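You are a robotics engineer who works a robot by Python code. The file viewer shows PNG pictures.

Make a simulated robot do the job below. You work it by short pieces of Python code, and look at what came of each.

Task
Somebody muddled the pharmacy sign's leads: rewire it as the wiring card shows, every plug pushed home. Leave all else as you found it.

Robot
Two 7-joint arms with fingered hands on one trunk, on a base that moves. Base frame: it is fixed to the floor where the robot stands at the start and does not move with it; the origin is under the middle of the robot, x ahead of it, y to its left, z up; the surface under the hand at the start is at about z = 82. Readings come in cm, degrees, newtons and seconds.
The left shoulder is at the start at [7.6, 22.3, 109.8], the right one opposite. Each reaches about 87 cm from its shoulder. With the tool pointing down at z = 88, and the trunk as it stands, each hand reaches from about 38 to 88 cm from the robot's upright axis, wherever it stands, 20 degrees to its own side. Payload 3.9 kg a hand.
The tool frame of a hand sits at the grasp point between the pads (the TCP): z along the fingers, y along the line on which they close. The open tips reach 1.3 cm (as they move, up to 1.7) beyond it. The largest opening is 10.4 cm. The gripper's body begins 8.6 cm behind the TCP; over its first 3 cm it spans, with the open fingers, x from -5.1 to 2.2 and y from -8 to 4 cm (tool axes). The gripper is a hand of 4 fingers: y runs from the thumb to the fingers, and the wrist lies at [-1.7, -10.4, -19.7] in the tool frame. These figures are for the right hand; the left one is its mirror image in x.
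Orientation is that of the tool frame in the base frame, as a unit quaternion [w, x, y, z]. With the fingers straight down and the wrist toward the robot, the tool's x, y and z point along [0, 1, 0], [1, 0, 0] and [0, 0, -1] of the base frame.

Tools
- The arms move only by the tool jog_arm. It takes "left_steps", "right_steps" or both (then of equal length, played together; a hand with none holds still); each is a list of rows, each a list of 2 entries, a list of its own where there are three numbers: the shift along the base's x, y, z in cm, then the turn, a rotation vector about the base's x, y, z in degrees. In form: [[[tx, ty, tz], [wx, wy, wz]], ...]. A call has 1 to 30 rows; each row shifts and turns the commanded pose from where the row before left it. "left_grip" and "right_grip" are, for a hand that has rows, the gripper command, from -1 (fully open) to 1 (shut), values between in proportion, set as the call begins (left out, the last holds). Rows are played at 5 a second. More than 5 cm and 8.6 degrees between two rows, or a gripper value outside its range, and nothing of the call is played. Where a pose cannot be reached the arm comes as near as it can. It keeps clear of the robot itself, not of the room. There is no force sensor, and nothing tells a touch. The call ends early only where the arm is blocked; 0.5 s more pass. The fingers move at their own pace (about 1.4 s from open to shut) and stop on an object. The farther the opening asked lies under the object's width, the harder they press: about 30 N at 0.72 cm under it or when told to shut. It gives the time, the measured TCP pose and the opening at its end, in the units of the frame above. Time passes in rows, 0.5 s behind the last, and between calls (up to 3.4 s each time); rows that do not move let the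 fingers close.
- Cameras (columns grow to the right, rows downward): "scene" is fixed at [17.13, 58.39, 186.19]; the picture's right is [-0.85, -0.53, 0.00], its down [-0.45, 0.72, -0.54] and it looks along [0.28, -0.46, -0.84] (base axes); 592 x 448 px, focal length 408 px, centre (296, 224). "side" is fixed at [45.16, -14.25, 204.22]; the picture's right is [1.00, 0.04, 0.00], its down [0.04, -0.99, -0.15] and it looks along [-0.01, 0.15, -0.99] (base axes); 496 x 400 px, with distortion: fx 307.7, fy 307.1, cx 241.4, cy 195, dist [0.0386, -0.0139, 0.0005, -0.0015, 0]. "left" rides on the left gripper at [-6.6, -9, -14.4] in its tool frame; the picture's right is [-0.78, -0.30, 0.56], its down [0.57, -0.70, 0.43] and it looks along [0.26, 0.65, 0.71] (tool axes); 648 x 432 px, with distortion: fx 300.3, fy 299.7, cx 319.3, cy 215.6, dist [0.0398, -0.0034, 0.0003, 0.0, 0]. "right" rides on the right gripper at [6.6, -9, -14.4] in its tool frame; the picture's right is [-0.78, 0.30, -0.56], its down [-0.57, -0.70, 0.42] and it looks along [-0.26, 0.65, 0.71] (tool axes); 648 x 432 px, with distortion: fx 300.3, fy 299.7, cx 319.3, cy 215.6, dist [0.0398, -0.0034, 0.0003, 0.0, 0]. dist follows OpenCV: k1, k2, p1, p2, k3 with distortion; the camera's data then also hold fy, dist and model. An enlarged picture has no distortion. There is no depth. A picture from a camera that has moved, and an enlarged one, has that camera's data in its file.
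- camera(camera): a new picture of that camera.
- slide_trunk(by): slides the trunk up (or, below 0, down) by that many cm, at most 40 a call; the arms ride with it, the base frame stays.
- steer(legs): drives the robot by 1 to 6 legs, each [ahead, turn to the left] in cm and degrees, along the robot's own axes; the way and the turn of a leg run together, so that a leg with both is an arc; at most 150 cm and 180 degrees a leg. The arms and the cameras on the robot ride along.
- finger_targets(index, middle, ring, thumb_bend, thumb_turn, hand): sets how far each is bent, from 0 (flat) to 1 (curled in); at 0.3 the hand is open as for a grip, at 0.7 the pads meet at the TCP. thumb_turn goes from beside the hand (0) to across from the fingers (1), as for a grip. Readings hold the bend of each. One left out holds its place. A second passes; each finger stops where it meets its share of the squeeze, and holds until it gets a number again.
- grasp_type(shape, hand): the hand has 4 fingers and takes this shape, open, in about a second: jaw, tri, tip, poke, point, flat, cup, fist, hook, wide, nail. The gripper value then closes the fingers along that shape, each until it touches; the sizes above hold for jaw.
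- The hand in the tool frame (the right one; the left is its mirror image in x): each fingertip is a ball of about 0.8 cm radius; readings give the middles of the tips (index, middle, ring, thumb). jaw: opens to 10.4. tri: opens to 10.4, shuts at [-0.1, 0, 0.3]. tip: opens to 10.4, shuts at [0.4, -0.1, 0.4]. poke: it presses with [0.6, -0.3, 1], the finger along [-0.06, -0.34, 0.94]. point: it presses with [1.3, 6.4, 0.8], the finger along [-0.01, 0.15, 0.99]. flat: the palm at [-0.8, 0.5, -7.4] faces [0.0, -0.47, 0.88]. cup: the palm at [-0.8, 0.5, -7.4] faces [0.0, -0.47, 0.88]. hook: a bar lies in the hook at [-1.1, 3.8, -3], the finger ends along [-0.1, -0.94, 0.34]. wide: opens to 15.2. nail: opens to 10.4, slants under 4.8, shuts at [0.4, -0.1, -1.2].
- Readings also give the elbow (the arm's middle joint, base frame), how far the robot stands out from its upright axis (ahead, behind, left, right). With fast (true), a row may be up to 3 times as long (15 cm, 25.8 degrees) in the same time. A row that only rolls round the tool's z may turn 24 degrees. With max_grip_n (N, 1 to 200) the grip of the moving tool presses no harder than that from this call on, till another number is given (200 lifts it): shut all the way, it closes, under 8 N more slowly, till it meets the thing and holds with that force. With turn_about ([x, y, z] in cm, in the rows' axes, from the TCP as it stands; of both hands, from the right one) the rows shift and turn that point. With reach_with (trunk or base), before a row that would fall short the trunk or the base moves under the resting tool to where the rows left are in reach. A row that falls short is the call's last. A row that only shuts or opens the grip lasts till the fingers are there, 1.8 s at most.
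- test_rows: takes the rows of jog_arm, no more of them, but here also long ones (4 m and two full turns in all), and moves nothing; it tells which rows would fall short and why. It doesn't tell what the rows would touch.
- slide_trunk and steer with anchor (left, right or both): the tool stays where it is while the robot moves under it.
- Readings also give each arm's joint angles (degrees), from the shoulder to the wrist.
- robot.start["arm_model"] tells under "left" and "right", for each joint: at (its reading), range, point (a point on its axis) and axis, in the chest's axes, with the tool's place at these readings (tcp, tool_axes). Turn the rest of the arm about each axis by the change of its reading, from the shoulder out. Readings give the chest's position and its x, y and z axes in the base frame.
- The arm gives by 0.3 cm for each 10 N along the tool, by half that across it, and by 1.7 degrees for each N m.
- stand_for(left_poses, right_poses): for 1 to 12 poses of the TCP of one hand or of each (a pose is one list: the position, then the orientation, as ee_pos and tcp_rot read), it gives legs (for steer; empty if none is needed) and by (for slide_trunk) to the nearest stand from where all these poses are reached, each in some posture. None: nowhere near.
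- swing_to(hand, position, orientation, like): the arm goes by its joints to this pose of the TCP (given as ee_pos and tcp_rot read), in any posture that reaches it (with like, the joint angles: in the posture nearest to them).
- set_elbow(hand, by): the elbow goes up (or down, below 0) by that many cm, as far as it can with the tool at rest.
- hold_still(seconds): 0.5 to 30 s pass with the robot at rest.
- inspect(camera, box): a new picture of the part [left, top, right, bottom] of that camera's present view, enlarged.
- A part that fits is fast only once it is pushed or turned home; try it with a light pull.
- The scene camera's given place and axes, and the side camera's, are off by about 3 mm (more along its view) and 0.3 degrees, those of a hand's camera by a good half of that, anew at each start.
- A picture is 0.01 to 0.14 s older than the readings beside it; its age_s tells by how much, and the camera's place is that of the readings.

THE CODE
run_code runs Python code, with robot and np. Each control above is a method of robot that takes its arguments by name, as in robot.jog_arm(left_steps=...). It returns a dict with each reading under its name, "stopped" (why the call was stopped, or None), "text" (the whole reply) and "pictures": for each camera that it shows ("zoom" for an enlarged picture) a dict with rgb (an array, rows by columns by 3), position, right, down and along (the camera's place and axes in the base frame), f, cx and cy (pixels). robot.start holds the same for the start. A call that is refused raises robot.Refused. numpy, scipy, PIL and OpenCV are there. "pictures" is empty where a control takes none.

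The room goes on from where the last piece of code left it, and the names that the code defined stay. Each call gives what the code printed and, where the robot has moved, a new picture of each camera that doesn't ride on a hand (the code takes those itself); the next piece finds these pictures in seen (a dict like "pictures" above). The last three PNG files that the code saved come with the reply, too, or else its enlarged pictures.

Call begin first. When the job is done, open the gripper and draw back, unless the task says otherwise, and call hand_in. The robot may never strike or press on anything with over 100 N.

Request:
begin()

```text
The code runs in /workdir/runs/start0.
clock: 0.0
left_ee_pos: [50.59, 33.33, 100.4]
left_tcp_rot: [0.0, 0.707, 0.708, -0.001]
left_width: 10.37
left_shape: jaw
left_bend: [0.3, 0.3, 0.3, 0.3, 0.98]
left_fingertips: [[-1.18, 5.89, 0.32], [1.15, 6.01, 0.35], [3.48, 6.03, 0.03], [0.01, -6.03, 0.08]]
left_joint angles: [17.8, 55.3, 10.2, 130.9, 54.7, -102.8, 32.3]
left_elbow: [17.33, 46.13, 95.62]
right_ee_pos: [49.29, -11.48, 106.73]
right_tcp_rot: [0.0, 0.707, 0.707, 0.0]
right_width: 10.36
right_shape: jaw
right_bend: [0.3, 0.3, 0.3, 0.3, 0.98]
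right_fingertips: [[1.24, 5.91, 0.4], [-1.13, 6.01, 0.39], [-3.45, 5.89, -0.05], [0.01, -5.91, 0.22]]
right_joint angles: [73.6, 68.9, -36.9, 115.3, -106.5, 96.9, -123.0]
right_elbow: [27.92, -43.68, 114.42]
trunk travel left (down, up): [-55.0, 39.0]
robot x, y, heading: [-0.12, 0.24, 0.1]
stands out: [58.3, 23.5, 53.8, 50.9]
chest position: [0.03, 0.03, 109.82]
chest axes: [[1.0, 0.0, -0.0002], [0.0, 1.0, 0.0], [0.0002, 0.0, 1.0]]
at 0 s; pictures: scene, side
```

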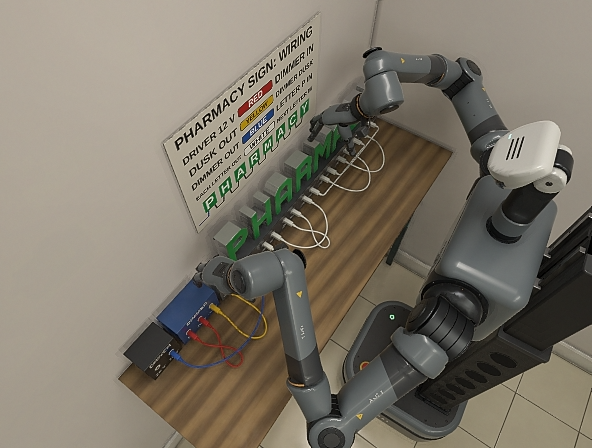

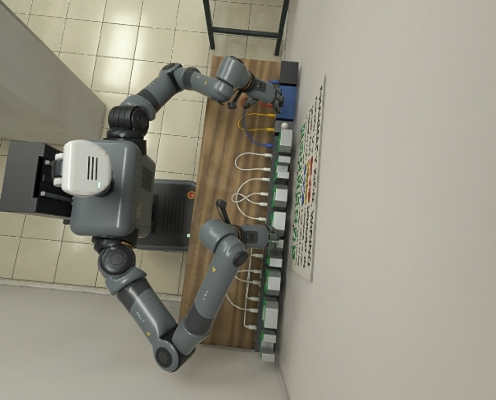

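```python
from PIL import Image
import cv2, json
def save(p,name,scale=1):
    im=Image.fromarray(p['rgb'] if isinstance(p,dict) else p)
    if scale!=1: im=im.resize((int(im.width*scale),int(im.height*scale)),Image.LANCZOS)
    im.save(name)
r=robot.inspect(camera='scene',box=[150,5,340,235]); save(r['pictures']['zoom'],'a.png'); print(r['pictures']['zoom']['rgb'].shape, r['text'])
r=robot.camera(camera='left'); save(r['pictures']['left'],'b.png')
r=robot.camera(camera='right'); save(r['pictures']['right'],'c.png')
print(r.keys(), r['pictures']['right'].keys())
print(robot.start.keys()); print(robot.start['arm_model'])
```

```text
(448, 592, 3) 1.95 times; it has an f, cx and cy of its own
dict_keys(['stopped', 'text', 'taken', 'pictures']) dict_keys(['position', 'right', 'down', 'along', 'f', 'cx', 'cy', 'fy', 'dist', 'model', 'age_s', 'rgb'])
dict_keys(['stopped', 'text', 'clock', 'left_ee_pos', 'left_tcp_rot', 'left_width', 'left_shape', 'left_bend', 'left_fingertips', 'left_joint angles', 'left_elbow', 'right_ee_pos', 'right_tcp_rot', 'right_width', 'right_shape', 'right_bend', 'right_fingertips', 'right_joint angles', 'right_elbow', 'trunk travel left (down, up)', 'robot x, y, heading', 'stands out', 'chest position', 'chest axes', 'pictures', 'arm_model'])
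{'left': {'at': [17.79, 55.29, 10.17, 130.86, 54.71, -102.76, 32.28], 'range': [[-66.0, 170.0], [-23.0, 147.0], [-147.0, 147.0], [2.0, 144.0], [-164.0, 164.0], [-115.0, 115.0], [-172.0, 172.0]], 'point': [[6.98, 15.35, 0.01], [7.61, 22.27, 0.1], [9.7, 29.31, -4.52], [17.26, 45.76, -14.05], [25.3, 41.93, -7.08], [40.12, 35.08, 10.47], [43.43, 35.07, 6.08]], 'axis': [[0.0, -0.9553, -0.2956], [0.9521, -0.0903, 0.2921], [-0.2405, -0.8109, 0.5335], [0.3538, -0.585, -0.7298], [-0.5262, 0.5205, -0.6724], [-0.4268, -0.8456, -0.3206], [-0.6011, 0.0004, 0.7992]], 'slides': [False, False, False, False, False, False, False], 'tcp': [50.55, 33.39, -9.19], 'tool_axes': [[0.0, 1.0, -0.0005], [1.0, 0.0, -0.0009], [-0.0009, -0.0005, -1.0]]}, 'right': {'at': [73.55, 68.9, -36.86, 115.3, -106.5, 96.89, -122.96], 'range': [[-66.0, 170.0], [-23.0, 147.0], [-147.0, 147.0], [2.0, 144.0], [-164.0, 164.0], [-115.0, 115.0], [-172.0, 172.0]], 'point': [[6.98, -15.36, 0.01], [8.95, -21.88, 1.41], [14.11, -28.83, 1.97], [28.15, -43.44, 4.76], [34.53, -35.83, 10.15], [38.73, -13.17, 16.8], [42.04, -13.17, 12.41]], 'axis': [[0.0, -0.9554, 0.2955], [-0.283, -0.2834, -0.9163], [0.5942, -0.8017, 0.0644], [-0.4327, -0.2511, 0.8659], [0.359, 0.833, 0.421], [-0.67, 0.544, -0.5051], [0.602, 0.0, -0.7985]], 'slides': [False, False, False, False, False, False, False], 'tcp': [49.18, -11.49, -2.85], 'tool_axes': [[-0.0001, 1.0, 0.0], [1.0, 0.0001, 0.0003], [0.0003, 0.0, -1.0]]}}
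at 0 s; pictures: a.png, b.png, c.png
```

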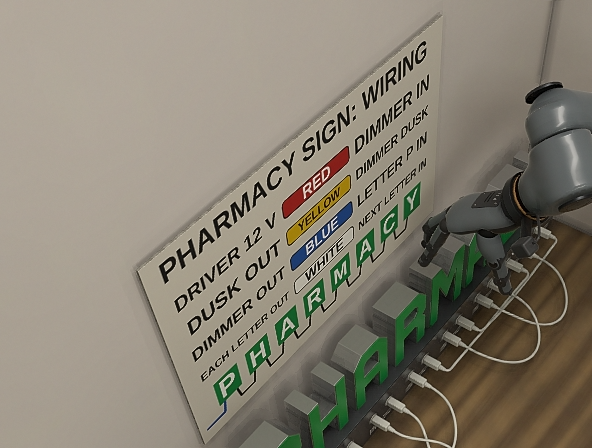

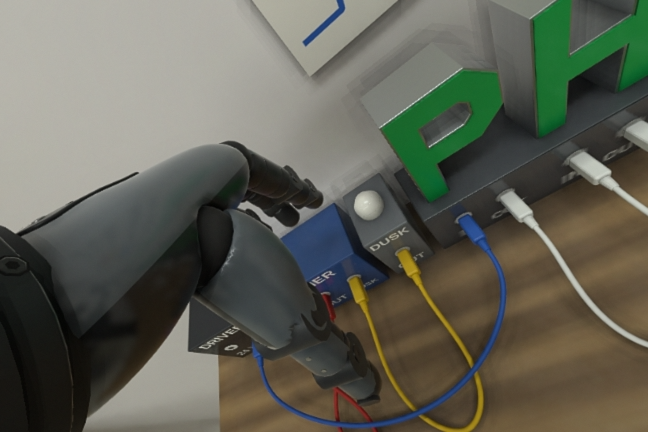

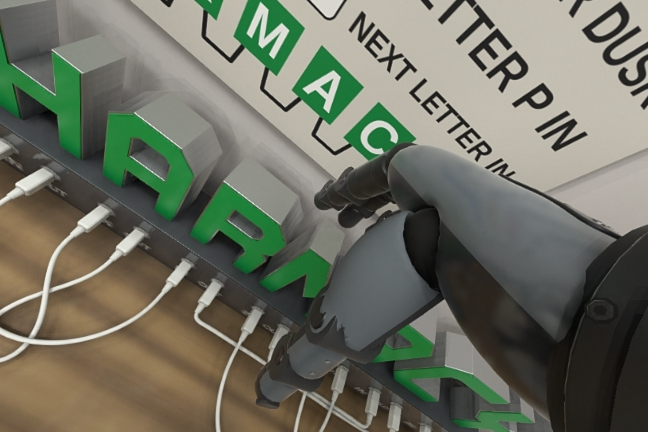

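```python
r=robot.inspect(camera='scene',box=[120,270,280,390]); save(r['pictures']['zoom'],'a.png')
r=robot.inspect(camera='scene',box=[230,100,400,270]); save(r['pictures']['zoom'],'b.png')
r=robot.inspect(camera='side',box=[190,50,330,210]); save(r['pictures']['zoom'],'c.png')
```

```text
at 0 s; pictures: a.png, b.png, c.png
```

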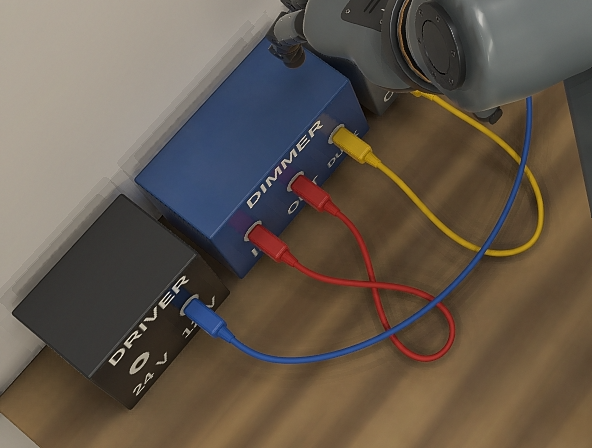

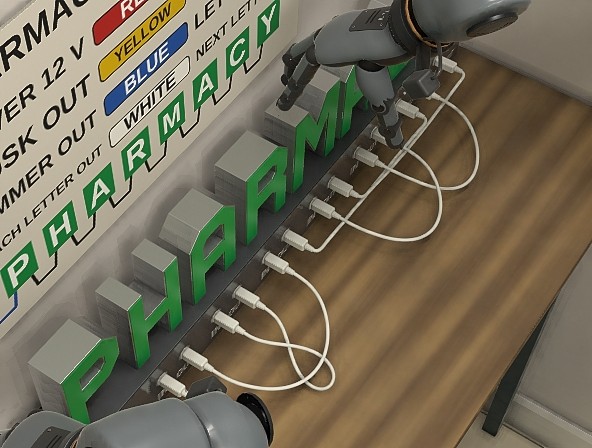

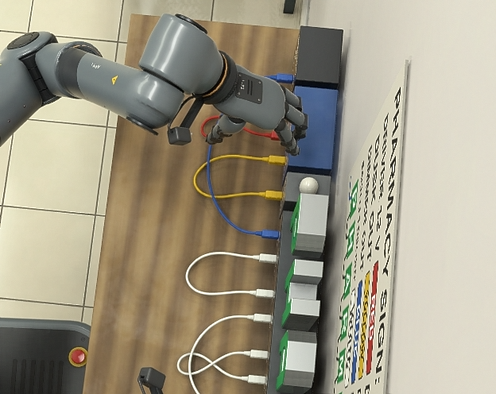

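```python
from scipy.spatial.transform import Rotation as Rot
S=dict(robot.start)
def upd(r):
    for k,v in r.items():
        if k not in('pictures','text'): S[k]=v
    if r.get('stopped'): print('STOPPED',r['stopped'])
    return r
def q2R(q): return Rot.from_quat([q[1],q[2],q[3],q[0]]).as_matrix()
def R2q(R):
    q=Rot.from_matrix(R).as_quat(); return [float(q[3]),float(q[0]),float(q[1]),float(q[2])]
def pose(h): return np.array(S[h+'_ee_pos'],float), q2R(S[h+'_tcp_rot'])
def rows_to(p0,R0,p1,R1,step=3.0,astep=7.0,n=None):
    d=np.array(p1,float)-p0; w=Rot.from_matrix(R1@R0.T).as_rotvec(degrees=True)
    if n is None: n=max(1,int(np.ceil(np.linalg.norm(d)/step)),int(np.ceil(np.linalg.norm(w)/astep)))
    return [[(d/n).tolist(),(w/n).tolist()] for _ in range(n)]
def st(h):
    print(h,S[h+'_ee_pos'],S[h+'_tcp_rot'],'w',S[h+'_width'],'j',S[h+'_joint angles'],'elb',S[h+'_elbow'],'t',S['clock'])
def K(p): return np.array([[p['f'],0,p['cx']],[0,p.get('fy',p['f']),p['cy']],[0,0,1.]])
def camR(p): return np.array([p['right'],p['down'],p['along']],float)
def proj(p,X):
    X=np.atleast_2d(np.array(X,float)); Y=(X-np.array(p['position']))@camR(p).T
    d=np.array(p.get('dist') or [0]*5,float)
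    uv,_=cv2.projectPoints(Y,np.zeros(3),np.zeros(3),K(p),d); return uv.reshape(-1,2)
def ray(p,uv):
    d=np.array(p.get('dist') or [0]*5,float)
    n=cv2.undistortPoints(np.array([[uv]],float),K(p),d).ravel()
    v=camR(p).T@np.array([n[0],n[1],1]); return np.array(p['position'],float),v/np.linalg.norm(v)
def tri(obs):
    A=np.zeros((3,3));b=np.zeros(3)
    rs=[ray(p,uv) for p,uv in obs]
    for o,v in rs:
        M=np.eye(3)-np.outer(v,v);A+=M;b+=M@o
    X=np.linalg.solve(A,b)
    return X,[round(float(np.linalg.norm((np.eye(3)-np.outer(v,v))@(X-o))),2) for o,v in rs]
def hit(p,uv,ax,val):
    o,v=ray(p,uv); return o+v*(val-o[ax])/v[ax]
np.set_printoptions(precision=2,suppress=True)
r=upd(robot.jog_arm(left_steps=[[[-2.5,1.5,2],[0,0,0]]]*5,right_steps=[[[-2.5,-3,1],[0,0,0]]]*5))
print(r['text'])
r=robot.camera(camera='left'); save(r['pictures']['left'],'b.png')
r=robot.camera(camera='right'); save(r['pictures']['right'],'c.png')
```

```text
STOPPED stopped in row 3 (right hand): the arm was blocked; the commanded pose is now the measured one
clock: 1.1
left_ee_pos: [47.38, 35.45, 103.15]
left_tcp_rot: [0.0, 0.707, 0.708, -0.002]
left_width: 10.38
left_shape: jaw
left_bend: [0.3, 0.3, 0.3, 0.3, 0.98]
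left_fingertips: [[-1.18, 5.89, 0.32], [1.15, 6.01, 0.35], [3.48, 6.03, 0.03], [0.01, -6.03, 0.08]]
left_joint angles: [11.4, 62.5, 20.7, 134.2, 65.2, -102.2, 33.4]
left_elbow: [14.01, 48.21, 98.41]
right_ee_pos: [45.84, -15.43, 108.05]
right_tcp_rot: [0.002, 0.707, 0.708, 0.001]
right_width: 10.37
right_shape: jaw
right_bend: [0.3, 0.3, 0.3, 0.3, 0.98]
right_fingertips: [[1.24, 5.91, 0.4], [-1.13, 6.01, 0.39], [-3.5, 6.02, 0.05], [0.01, -5.91, 0.22]]
right_joint angles: [67.4, 80.4, -29.0, 121.9, -98.9, 94.7, -125.1]
right_elbow: [22.96, -47.03, 115.86]
left joints allow a turn about the tool's z of: [130.0, -70.0]
right joints allow a turn about the tool's z of: [320.0, -40.0]
trunk travel left (down, up): [-55.0, 39.0]
robot x, y, heading: [-0.1, 0.24, 0.1]
stands out: [55.1, 23.5, 56.2, 54.0]
chest position: [0.29, 0.1, 109.92]
chest axes: [[1.0, 0.0, -0.0021], [0.0, 1.0, -0.001], [0.0021, 0.001, 1.0]]
stopped in row 3 (right hand): the arm was blocked; the commanded pose is now the measured one
at 1 s; pictures: scene, side, b.png, c.png
```

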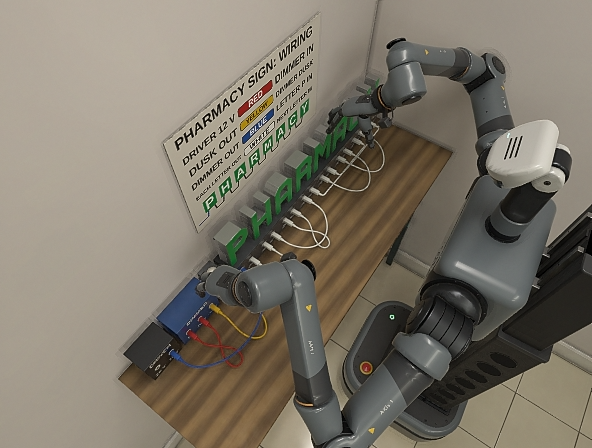

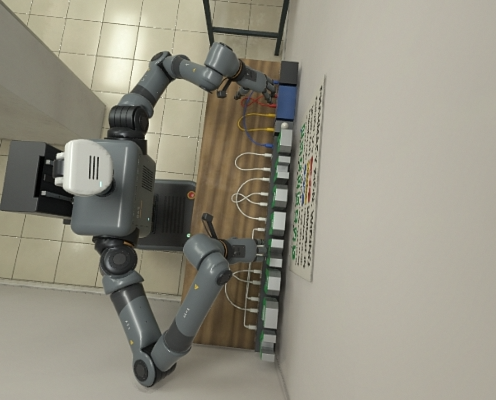

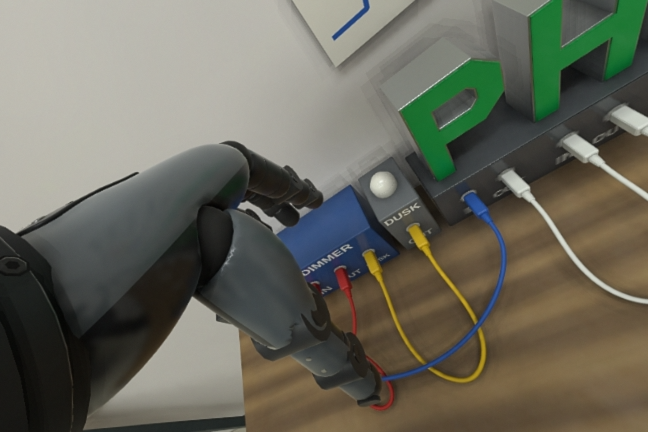

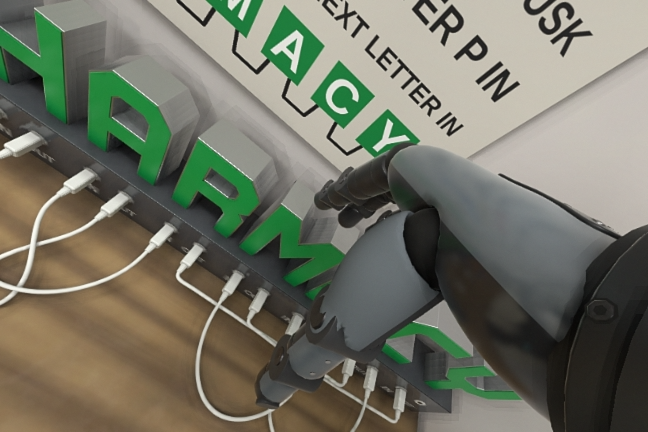

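```python
sd=seen['side']; sc=seen['scene']
for uv in [(100,293),(180,300),(20,283)]: print('floor/wall',hit(sd,uv,2,0))
for uv in [(211,57),(279,62),(180,345),(250,349)]: print('table',hit(sd,uv,2,82))
for uv in [(118,378),(453,151),(385,120)]: print('table sc',hit(sc,uv,2,82))
r=upd(robot.jog_arm(right_steps=[[[0.5,2,0],[0,0,0]]]*4))
st('right')
print(S['stands out'])
```

```text
Traceback (most recent call last):
  File "code4", line 3, in <module>
    for uv in [(100,293),(180,300),(20,283)]: print('floor/wall',hit(sd,uv,2,0))
                                                                 ~~~^^^^^^^^^^^
  File "code3", line 37, in hit
    o,v=ray(p,uv); return o+v*(val-o[ax])/v[ax]
        ~~~^^^^^^
  File "code3", line 26, in ray
    d=np.array(p.get('dist') or [0]*5,float)
               ^^^^^^^^^^^^^^^^^^^^^^
ValueError: The truth value of an array with more than one element is ambiguous. Use a.any() or a.all()
at 1 s; pictures: none, as the robot has not moved
```

```python
def dd(p):
    d=p.get('dist')
    return np.zeros(5) if d is None else np.array(d,float)
def proj(p,X):
    X=np.atleast_2d(np.array(X,float)); Y=(X-np.array(p['position']))@camR(p).T
    uv,_=cv2.projectPoints(Y,np.zeros(3),np.zeros(3),K(p),dd(p)); return uv.reshape(-1,2)
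def ray(p,uv):
    n=cv2.undistortPoints(np.array([[uv]],float),K(p),dd(p)).ravel()
    v=camR(p).T@np.array([n[0],n[1],1]); return np.array(p['position'],float),v/np.linalg.norm(v)
sd=seen['side']; sc=seen['scene']
for uv in [(100,293),(180,300),(20,283)]: print('floor/wall',hit(sd,uv,2,0))
for uv in [(211,57),(279,62),(180,345),(250,349)]: print('table',hit(sd,uv,2,82))
for uv in [(118,378),(453,151),(385,120)]: print('table sc',hit(sc,uv,2,82))
r=upd(robot.jog_arm(right_steps=[[[0.5,2,0],[0,0,0]]]*4))
st('right')
print(S['stands out'])
```

```text
floor/wall [-42.77 -49.52   0.  ]
floor/wall [  7.88 -51.94   0.  ]
floor/wall [-93.17 -45.13  -0.  ]
table [28.74 63.87 82.  ]
table [57.91 62.87 82.  ]
table [ 24.13 -52.66  82.  ]
table [ 50.08 -53.    82.  ]
table sc [65.51 62.9  82.  ]
table sc [ 22.38 -51.33  82.  ]
table sc [ 48.52 -52.68  82.  ]
right [47.61, -7.33, 107.96] [0.003, 0.707, 0.707, 0.003] w 10.37 j [79.7, 62.4, -39.8, 115.2, -107.5, 101.3, -116.9] elb [30.78, -40.58, 115.58] t 2.4
[55.3, 23.5, 56.1, 48.0]
at 2 s; pictures: scene, side
```

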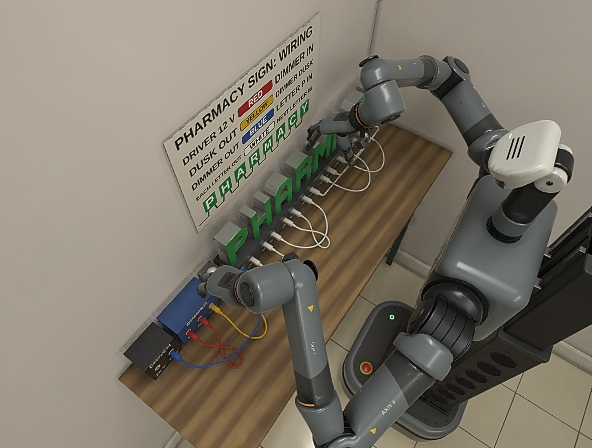

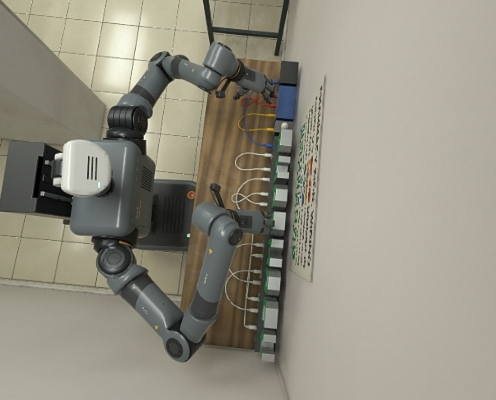

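```python
r=robot.inspect(camera='side',box=[205,235,305,345]); save(r['pictures']['zoom'],'a.png',1.5)
r=robot.inspect(camera='scene',box=[310,110,400,200]); save(r['pictures']['zoom'],'b.png',1.5)
r=robot.inspect(camera='side',box=[205,135,305,245]); save(r['pictures']['zoom'],'c.png',1.5)
```

```text
at 2 s; pictures: a.png, b.png, c.png
```

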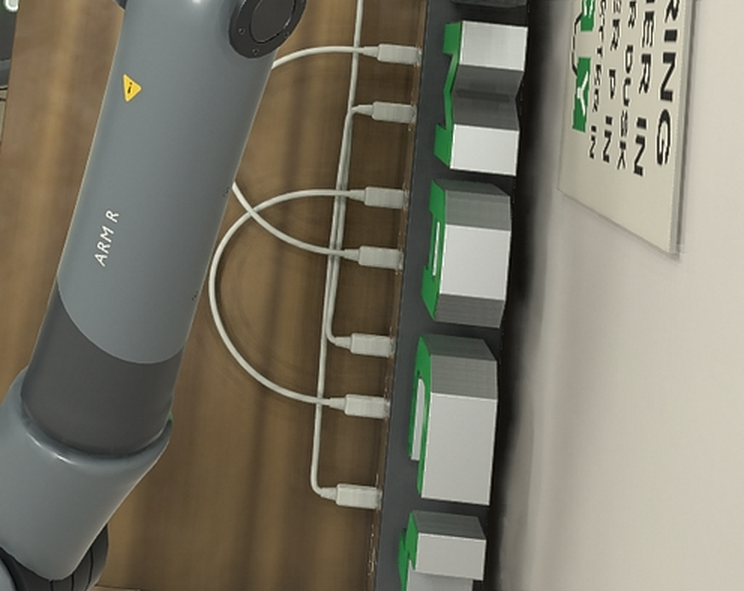

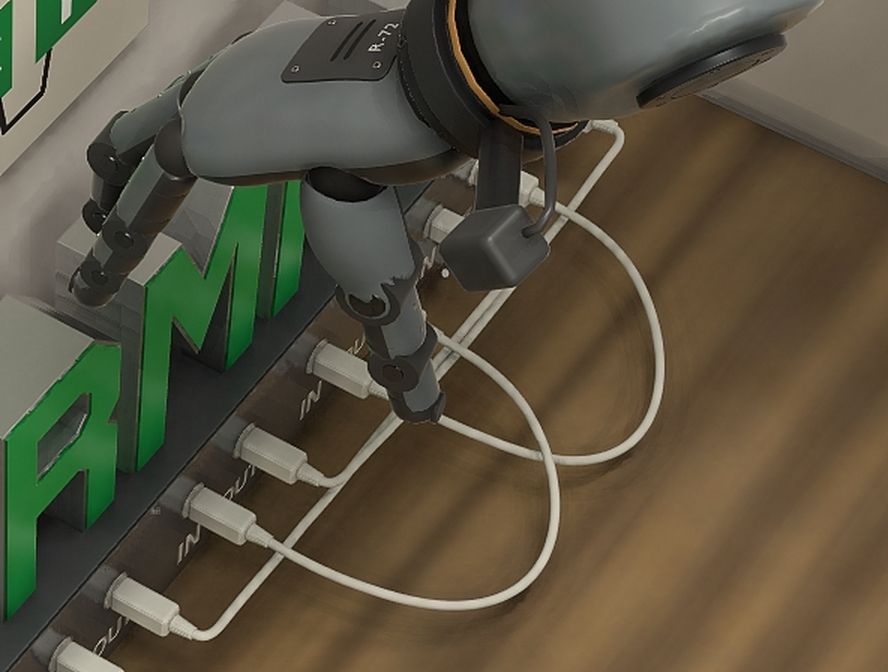

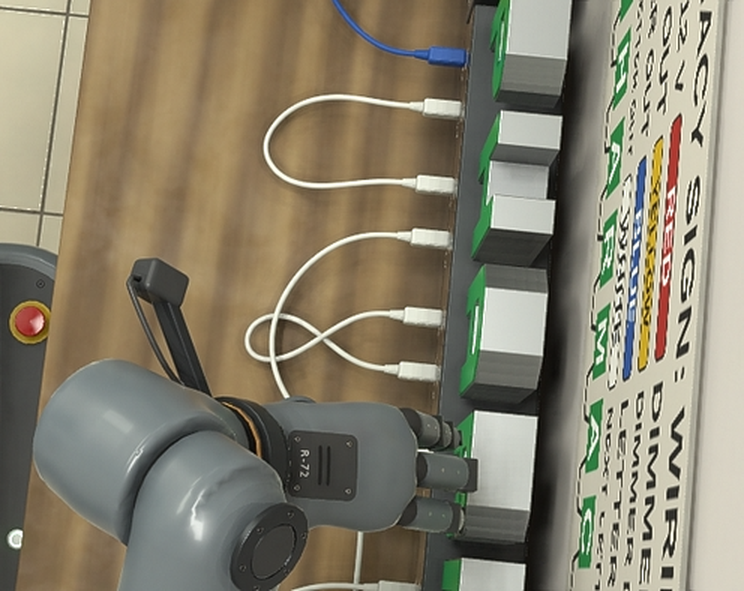

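```python
Z=[[0,0,0],[0,0,0]]
for shape in ['tip','nail','tri']:
    r=upd(robot.grasp_type(shape=shape,hand='left'))
    print(shape,S['left_width'],S['left_bend'],S['left_fingertips'])
    for g in [0.3,0.6,0.8,1.0]:
        r=upd(robot.jog_arm(left_steps=[Z],left_grip=g))
        print(' ',g,S['left_width'],S['left_bend'],S['left_fingertips'])
        if g==0.6:
            save(robot.camera(camera='left')['pictures']['left'],shape+'.png')
r=upd(robot.grasp_type(shape='tip',hand='left'))
```

```text
tip 9.8 [0.32, 0.92, 0.93, 0.3, 0.98] [[-1.18, 5.76, 0.37], [1.12, -0.3, -4.43], [3.04, -0.84, -5.03], [0.01, -6.03, 0.08]]
  0.3 3.5 [0.57, 0.93, 0.95, 0.56, 1.0] [[-0.97, 2.38, 0.38], [1.06, -0.34, -4.54], [3.07, -0.69, -5.43], [0.07, -2.76, 0.28]]
  0.6 1.83 [0.65, 0.93, 0.95, 0.63, 1.0] [[-0.74, 1.38, 0.38], [1.06, -0.34, -4.54], [2.97, -0.73, -5.54], [0.0, -1.75, 0.27]]
  0.8 1.07 [0.66, 0.93, 0.95, 0.66, 1.0] [[-0.79, 1.2, 0.33], [1.06, -0.34, -4.54], [3.02, -0.72, -5.41], [-0.01, -1.43, 0.34]]
  1.0 0.01 [0.71, 0.93, 0.96, 0.7, 1.0] [[-0.75, 0.3, 0.36], [1.06, -0.34, -4.54], [3.02, -0.68, -5.52], [0.14, -0.67, 0.22]]
nail 9.29 [0.34, 0.93, 0.95, 0.36, 0.99] [[-1.14, 5.35, 0.43], [1.06, -0.34, -4.54], [2.9, -0.66, -5.41], [0.12, -5.27, 0.3]]
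  0.3 3.45 [0.71, 0.94, 0.95, 0.47, 1.0] [[-0.84, 2.27, -1.31], [1.06, -0.31, -4.7], [2.95, -0.8, -5.5], [-0.12, -2.53, -1.41]]
  0.6 2.04 [0.72, 0.93, 0.95, 0.5, 1.0] [[-0.86, 1.64, -1.2], [1.11, -0.43, -4.66], [2.95, -0.8, -5.5], [-0.13, -1.84, -1.3]]
  0.8 0.93 [0.75, 0.94, 0.96, 0.5, 1.0] [[-0.76, 0.85, -1.46], [1.05, -0.31, -4.66], [2.95, -0.8, -5.5], [-0.15, -1.13, -1.48]]
  1.0 0.0 [0.76, 0.93, 0.96, 0.55, 1.0] [[-0.72, 0.33, -1.2], [1.05, -0.31, -4.66], [2.95, -0.8, -5.5], [-0.05, -0.69, -1.41]]
tri 9.64 [0.32, 0.35, 0.95, 0.15, 0.98] [[-1.19, 5.64, 0.38], [1.09, 5.37, 0.48], [2.95, -0.8, -5.5], [0.03, -5.58, 0.15]]
  0.3 3.37 [0.56, 0.56, 0.95, 0.58, 1.0] [[-0.91, 2.51, 0.44], [1.06, 2.62, 0.43], [2.97, -0.76, -5.39], [0.07, -2.65, 0.31]]
  0.6 1.97 [0.63, 0.62, 0.95, 0.63, 1.0] [[-0.84, 1.79, 0.41], [1.13, 1.78, 0.36], [2.97, -0.76, -5.39], [-0.06, -1.77, 0.27]]
  0.8 0.88 [0.66, 0.66, 0.95, 0.66, 1.0] [[-0.8, 1.28, 0.34], [1.1, 1.27, 0.4], [2.98, -0.67, -5.3], [-0.02, -1.38, 0.29]]
  1.0 0.0 [0.7, 0.72, 0.96, 0.7, 1.0] [[-0.72, 0.37, 0.41], [1.08, 0.18, 0.22], [2.98, -0.77, -5.57], [0.14, -0.36, 0.18]]
at 22 s; pictures: scene, side, tip.png, nail.png, tri.png
```

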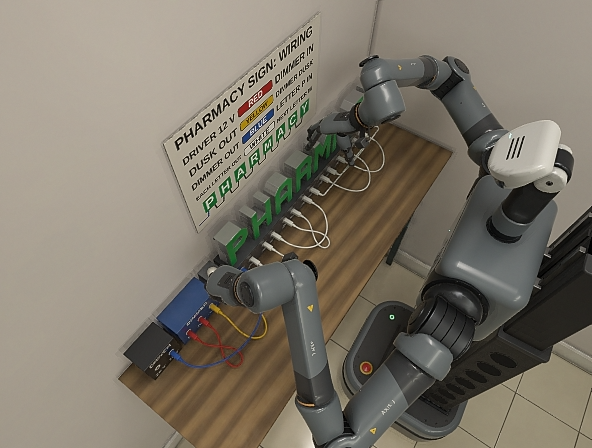

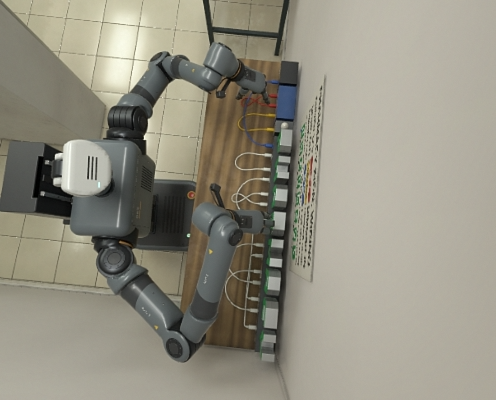

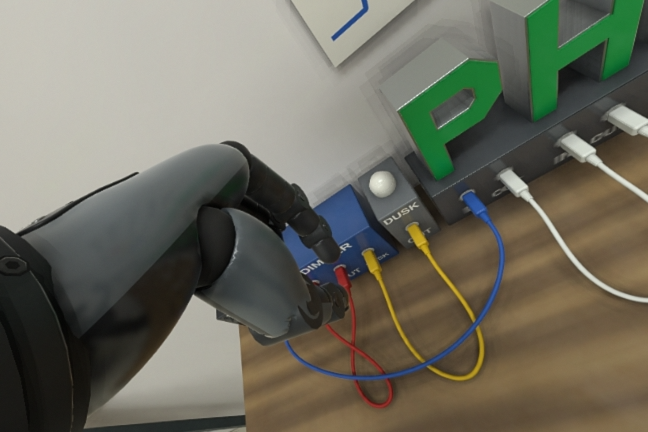

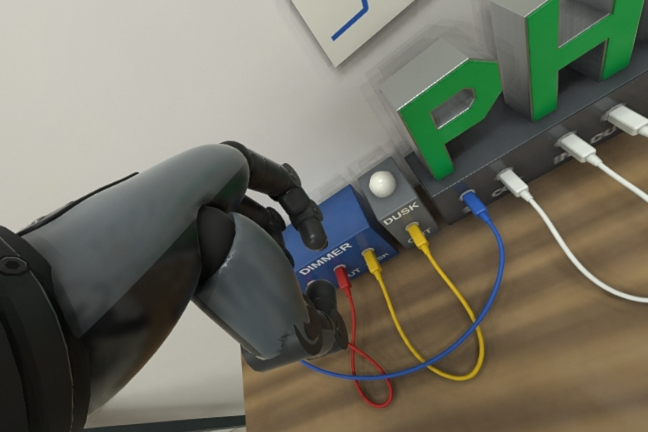

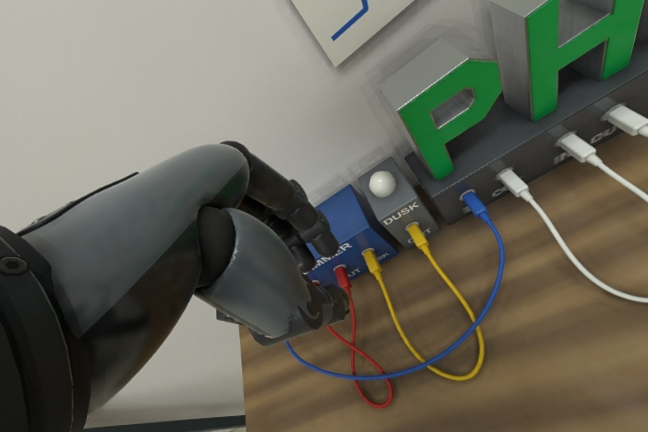

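```python
P={}
def zoom(cam,box,name,scale=1.5):
    p=robot.inspect(camera=cam,box=[int(b) for b in box])['pictures']['zoom']; P[name]=p
    save(p,name+'.png',scale); return p
p=zoom('left',[430,130,568,222],'L1',1.5)
p=zoom('side',[240,120,307,174],'S1',2)
p=zoom('scene',[150,290,249,365],'C1',1.5)
for k in P: print(k,P[k]['rgb'].shape,P[k]['f'],P[k]['cx'],P[k]['cy'],P[k]['position'],P[k]['along'])
```

```text
L1 (436, 648, 3) 1431.9 -516.7 405.8 [ 38.23  28.82 117.62] [ 0.65  0.26 -0.71]
S1 (394, 496, 3) 2247.3 13.6 547.6 [ 45.16 -14.25 204.22] [-0.01  0.15 -0.99]
C1 (448, 592, 3) 2437.8 872.4 -394.2 [ 17.13  58.39 186.19] [ 0.28 -0.46 -0.84]
at 22 s; pictures: L1.png, S1.png, C1.png
```

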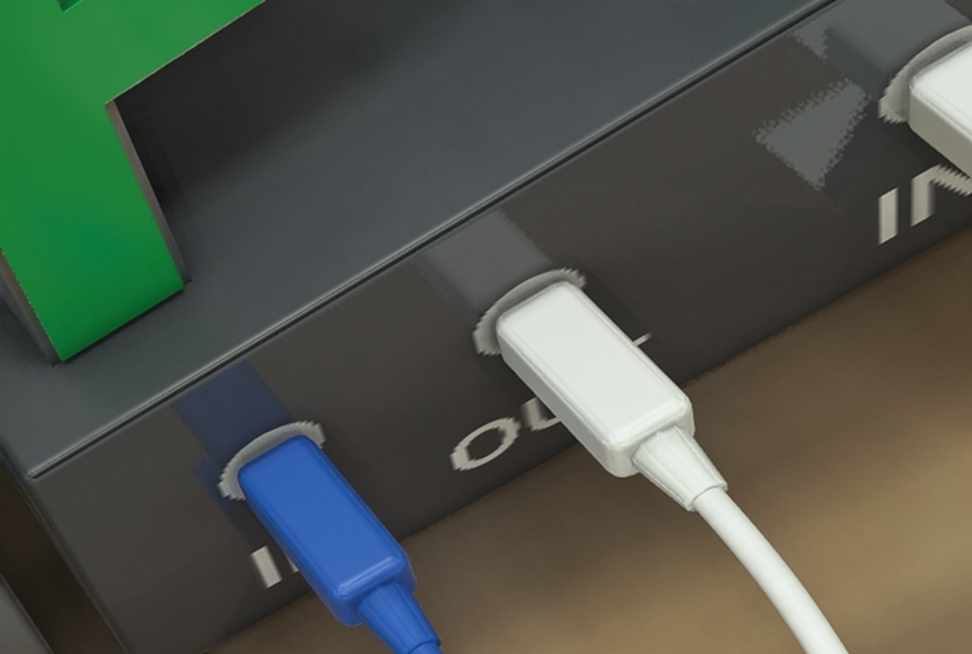

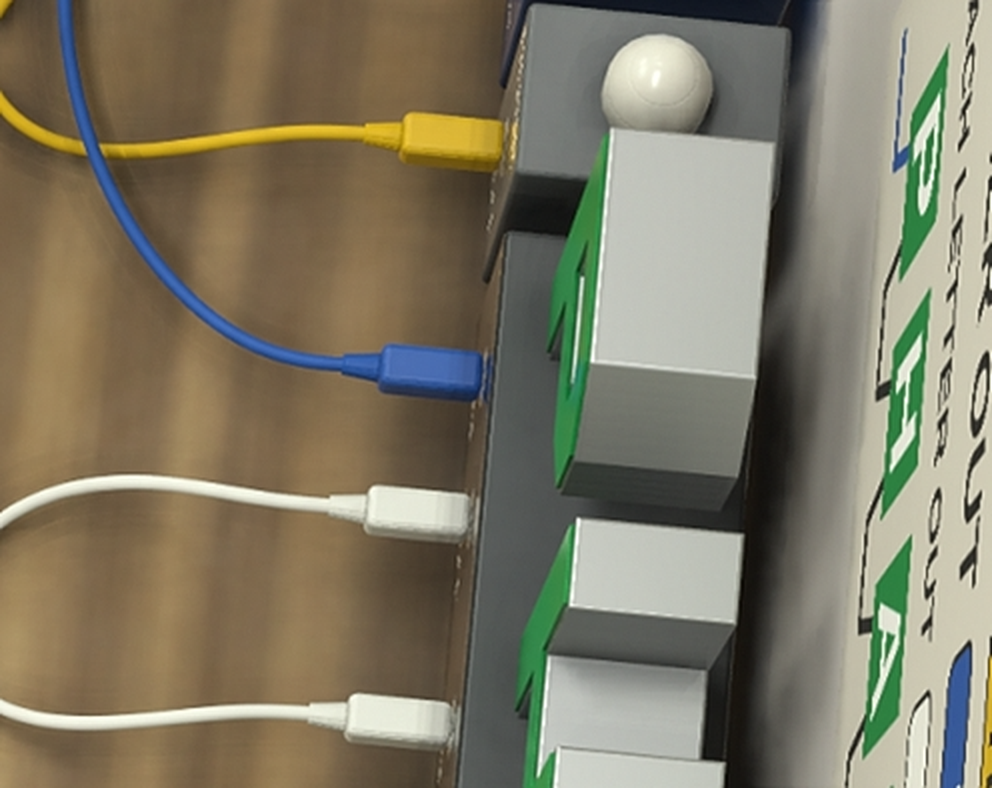

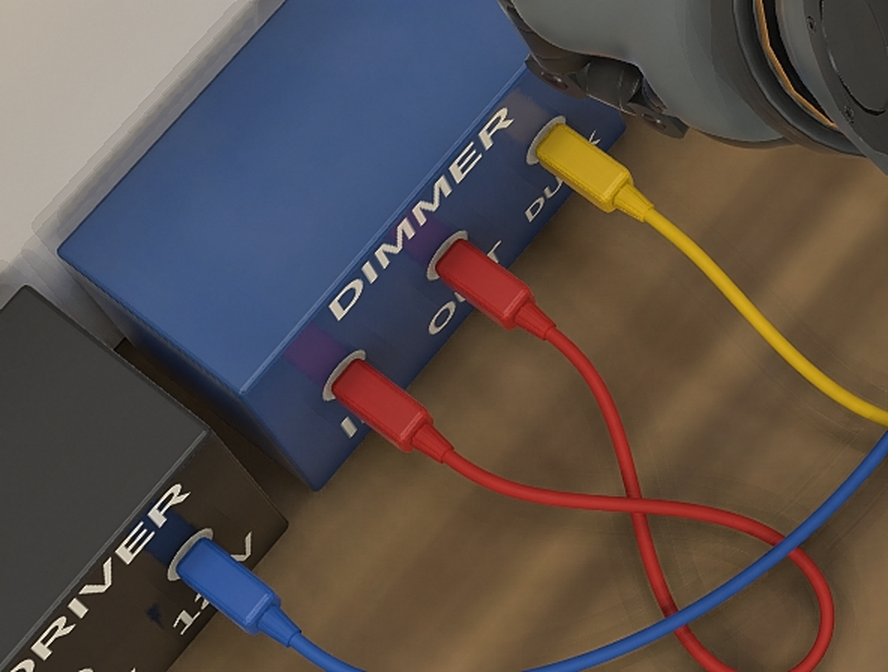

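```python
def T(*obs):
    return tri([(P[n],((u+0.5)/s-0.5,(v+0.5)/s-0.5)) for n,s,u,v in obs])
for nm,a,b in [('fl',(494,322),(468,493)),('fr',(570,279),(466,543)),('rr',(694,402),(363,534)),('rl',(610,452),(367,486)),('relief',(712,497),(330,505)),('blue relief',(425,653),(343,364)),('base corner',(30,476),(505,233)),('P foot l',(63,361),(556,312)),('P foot r',(185,287),(551,358))]:
    print(nm,T(('L1',1.5,*a),('S1',2,*b)))
print(hit(P['L1'],(690/1.5,385/1.5),0,55.5))
p=zoom('scene',[230,180,329,255],'C2',1.5)
p=zoom('side',[225,165,292,219],'S2',2)
p=zoom('side',[240,70,307,124],'S3',2)
```

```text
fl (array([55.47, 20.55, 87.6 ]), [0.03, 0.03])
fr (array([55.54, 19.32, 87.22]), [0.1, 0.1])
rr (array([52.83, 19.47, 87.31]), [0.18, 0.18])
rl (array([52.83, 20.71, 87.49]), [0.12, 0.12])
relief (array([51.81, 20.21, 87.07]), [0.03, 0.03])
blue relief (array([52.03, 24.15, 87.12]), [0.03, 0.03])
base corner (array([56.  , 26.91, 90.19]), [0.01, 0.01])
P foot l (array([57.64, 25.28, 89.41]), [0.27, 0.27])
P foot r (array([57.33, 23.62, 89.95]), [0.02, 0.02])
[55.5  18.01 82.72]
at 22 s; pictures: C2.png, S2.png, S3.png
```

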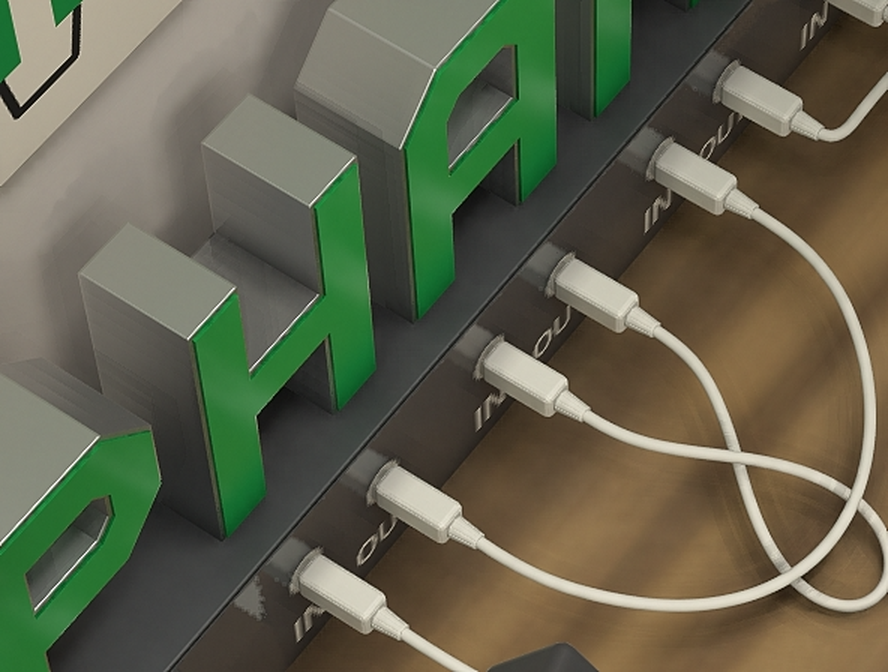

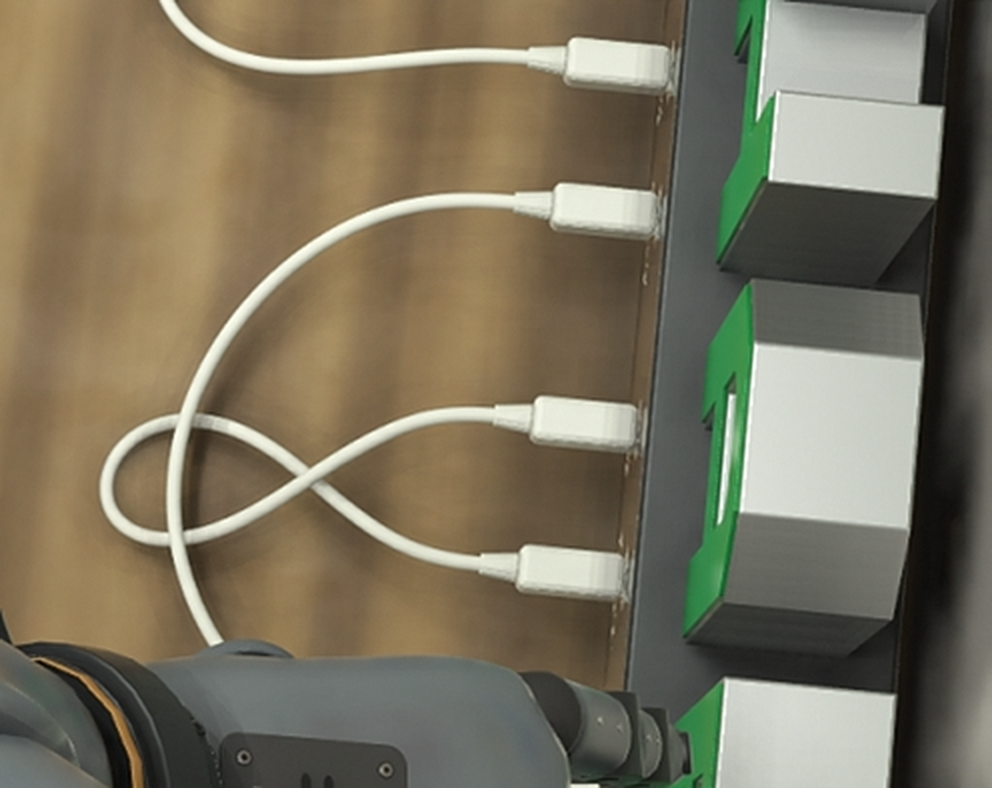

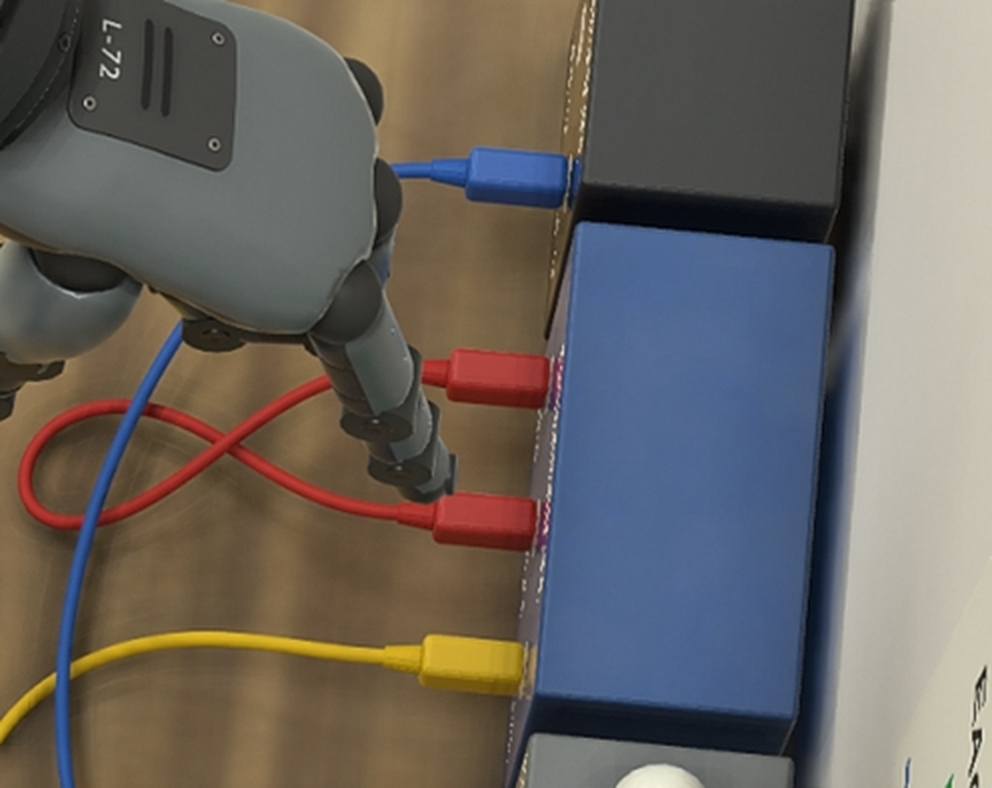

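```python
AM=robot.start['arm_model']
def chest():
    return np.array(S['chest position'],float),np.array(S['chest axes'],float).T
def fk_c(h,q):
    m=AM[h]; R=np.eye(3); t=np.zeros(3); pts=[];axs=[]
    for i in range(7):
        p=np.array(m['point'][i]);a=np.array(m['axis'][i]);a=a/np.linalg.norm(a)
        pts.append(R@p+t);axs.append(R@a)
        Ri=Rot.from_rotvec(a*np.radians(q[i]-m['at'][i])).as_matrix()
        t=t+R@(p-Ri@p);R=R@Ri
    return R@np.array(m['tcp'])+t,R@np.array(m['tool_axes']).T,np.array(pts),np.array(axs)
def fk(h,q,ch=None):
    c,C=ch or chest(); p,R,pts,axs=fk_c(h,q)
    return c+C@p,C@R,c+pts@C.T,axs@C.T
for h in['left','right']:
    p,R,pts,_=fk(h,S[h+'_joint angles']);print(p,S[h+'_ee_pos'],R2q(R),pts[3],S[h+'_elbow'])
p=zoom('side',[225,245,312,335],'S4',2)
p=zoom('scene',[300,140,399,215],'C3',1.5)
for nm,a,b in [('H IN',(405,632),(529,56)),('H OUT',(478,541),(515,202)),('A IN',(585,415),(496,415)),('A OUT',(657,330),(480,565))]:
    print(nm,T(('C2',1.5,*a),('S2',2,*b)))
for nm,a,b in [('12V',(297,640),(431,170)),('dOUT',(552,334),(398,513)),('dDUSK',(651,213),(386,657))]:
    print(nm,T(('C1',1.5,*a),('S3',2,*b)))
print('H top',T(('C2',1.5,357,156),('S2',2,769,181)),T(('C2',1.5,250,95),('S2',2,937,196)))
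print('dimmer top',T(('C1',1.5,243,392),('S3',2,578,223)),T(('C1',1.5,58,253),('S3',2,835,248)))
print('driver top',T(('C1',1.5,207,431),('S3',2,582,184)))
```

```text
[ 47.12  35.52 103.24] [47.09, 35.43, 103.29] [-0.00021482154469524816, 0.7061853046970413, 0.7080260228154802, -0.0011917624526458451] [13.99 48.19 98.32] [13.94, 47.82, 98.13]
[ 47.64  -7.34 108.04] [47.63, -7.29, 107.95] [0.0025714065112922065, 0.7063722397100838, 0.7078296028984333, 0.002983302894417066] [ 30.87 -40.53 115.59] [30.78, -40.58, 115.58]
H IN (array([51.41, 14.72, 85.68]), [0.12, 0.12])
H OUT (array([51.23, 10.71, 85.63]), [0.07, 0.07])
A IN (array([50.9 ,  4.88, 85.58]), [0.1, 0.1])
A OUT (array([50.62,  0.82, 85.59]), [0.09, 0.09])
12V (array([53.55, 51.75, 85.43]), [0.16, 0.16])
dOUT (array([52.95, 41.47, 85.46]), [0.15, 0.15])
dDUSK (array([52.73, 37.2 , 85.54]), [0.16, 0.16])
H top (array([56.47,  8.46, 99.92]), [0.09, 0.09]) (array([60.44,  8.27, 99.89]), [0.12, 0.12])
dimmer top (array([57.28, 47.83, 90.06]), [0.11, 0.11]) (array([64.25, 47.55, 89.78]), [0.14, 0.14])
driver top (array([57.42, 49.1 , 89.87]), [0.06, 0.06])
at 22 s; pictures: S4.png, C3.png
```

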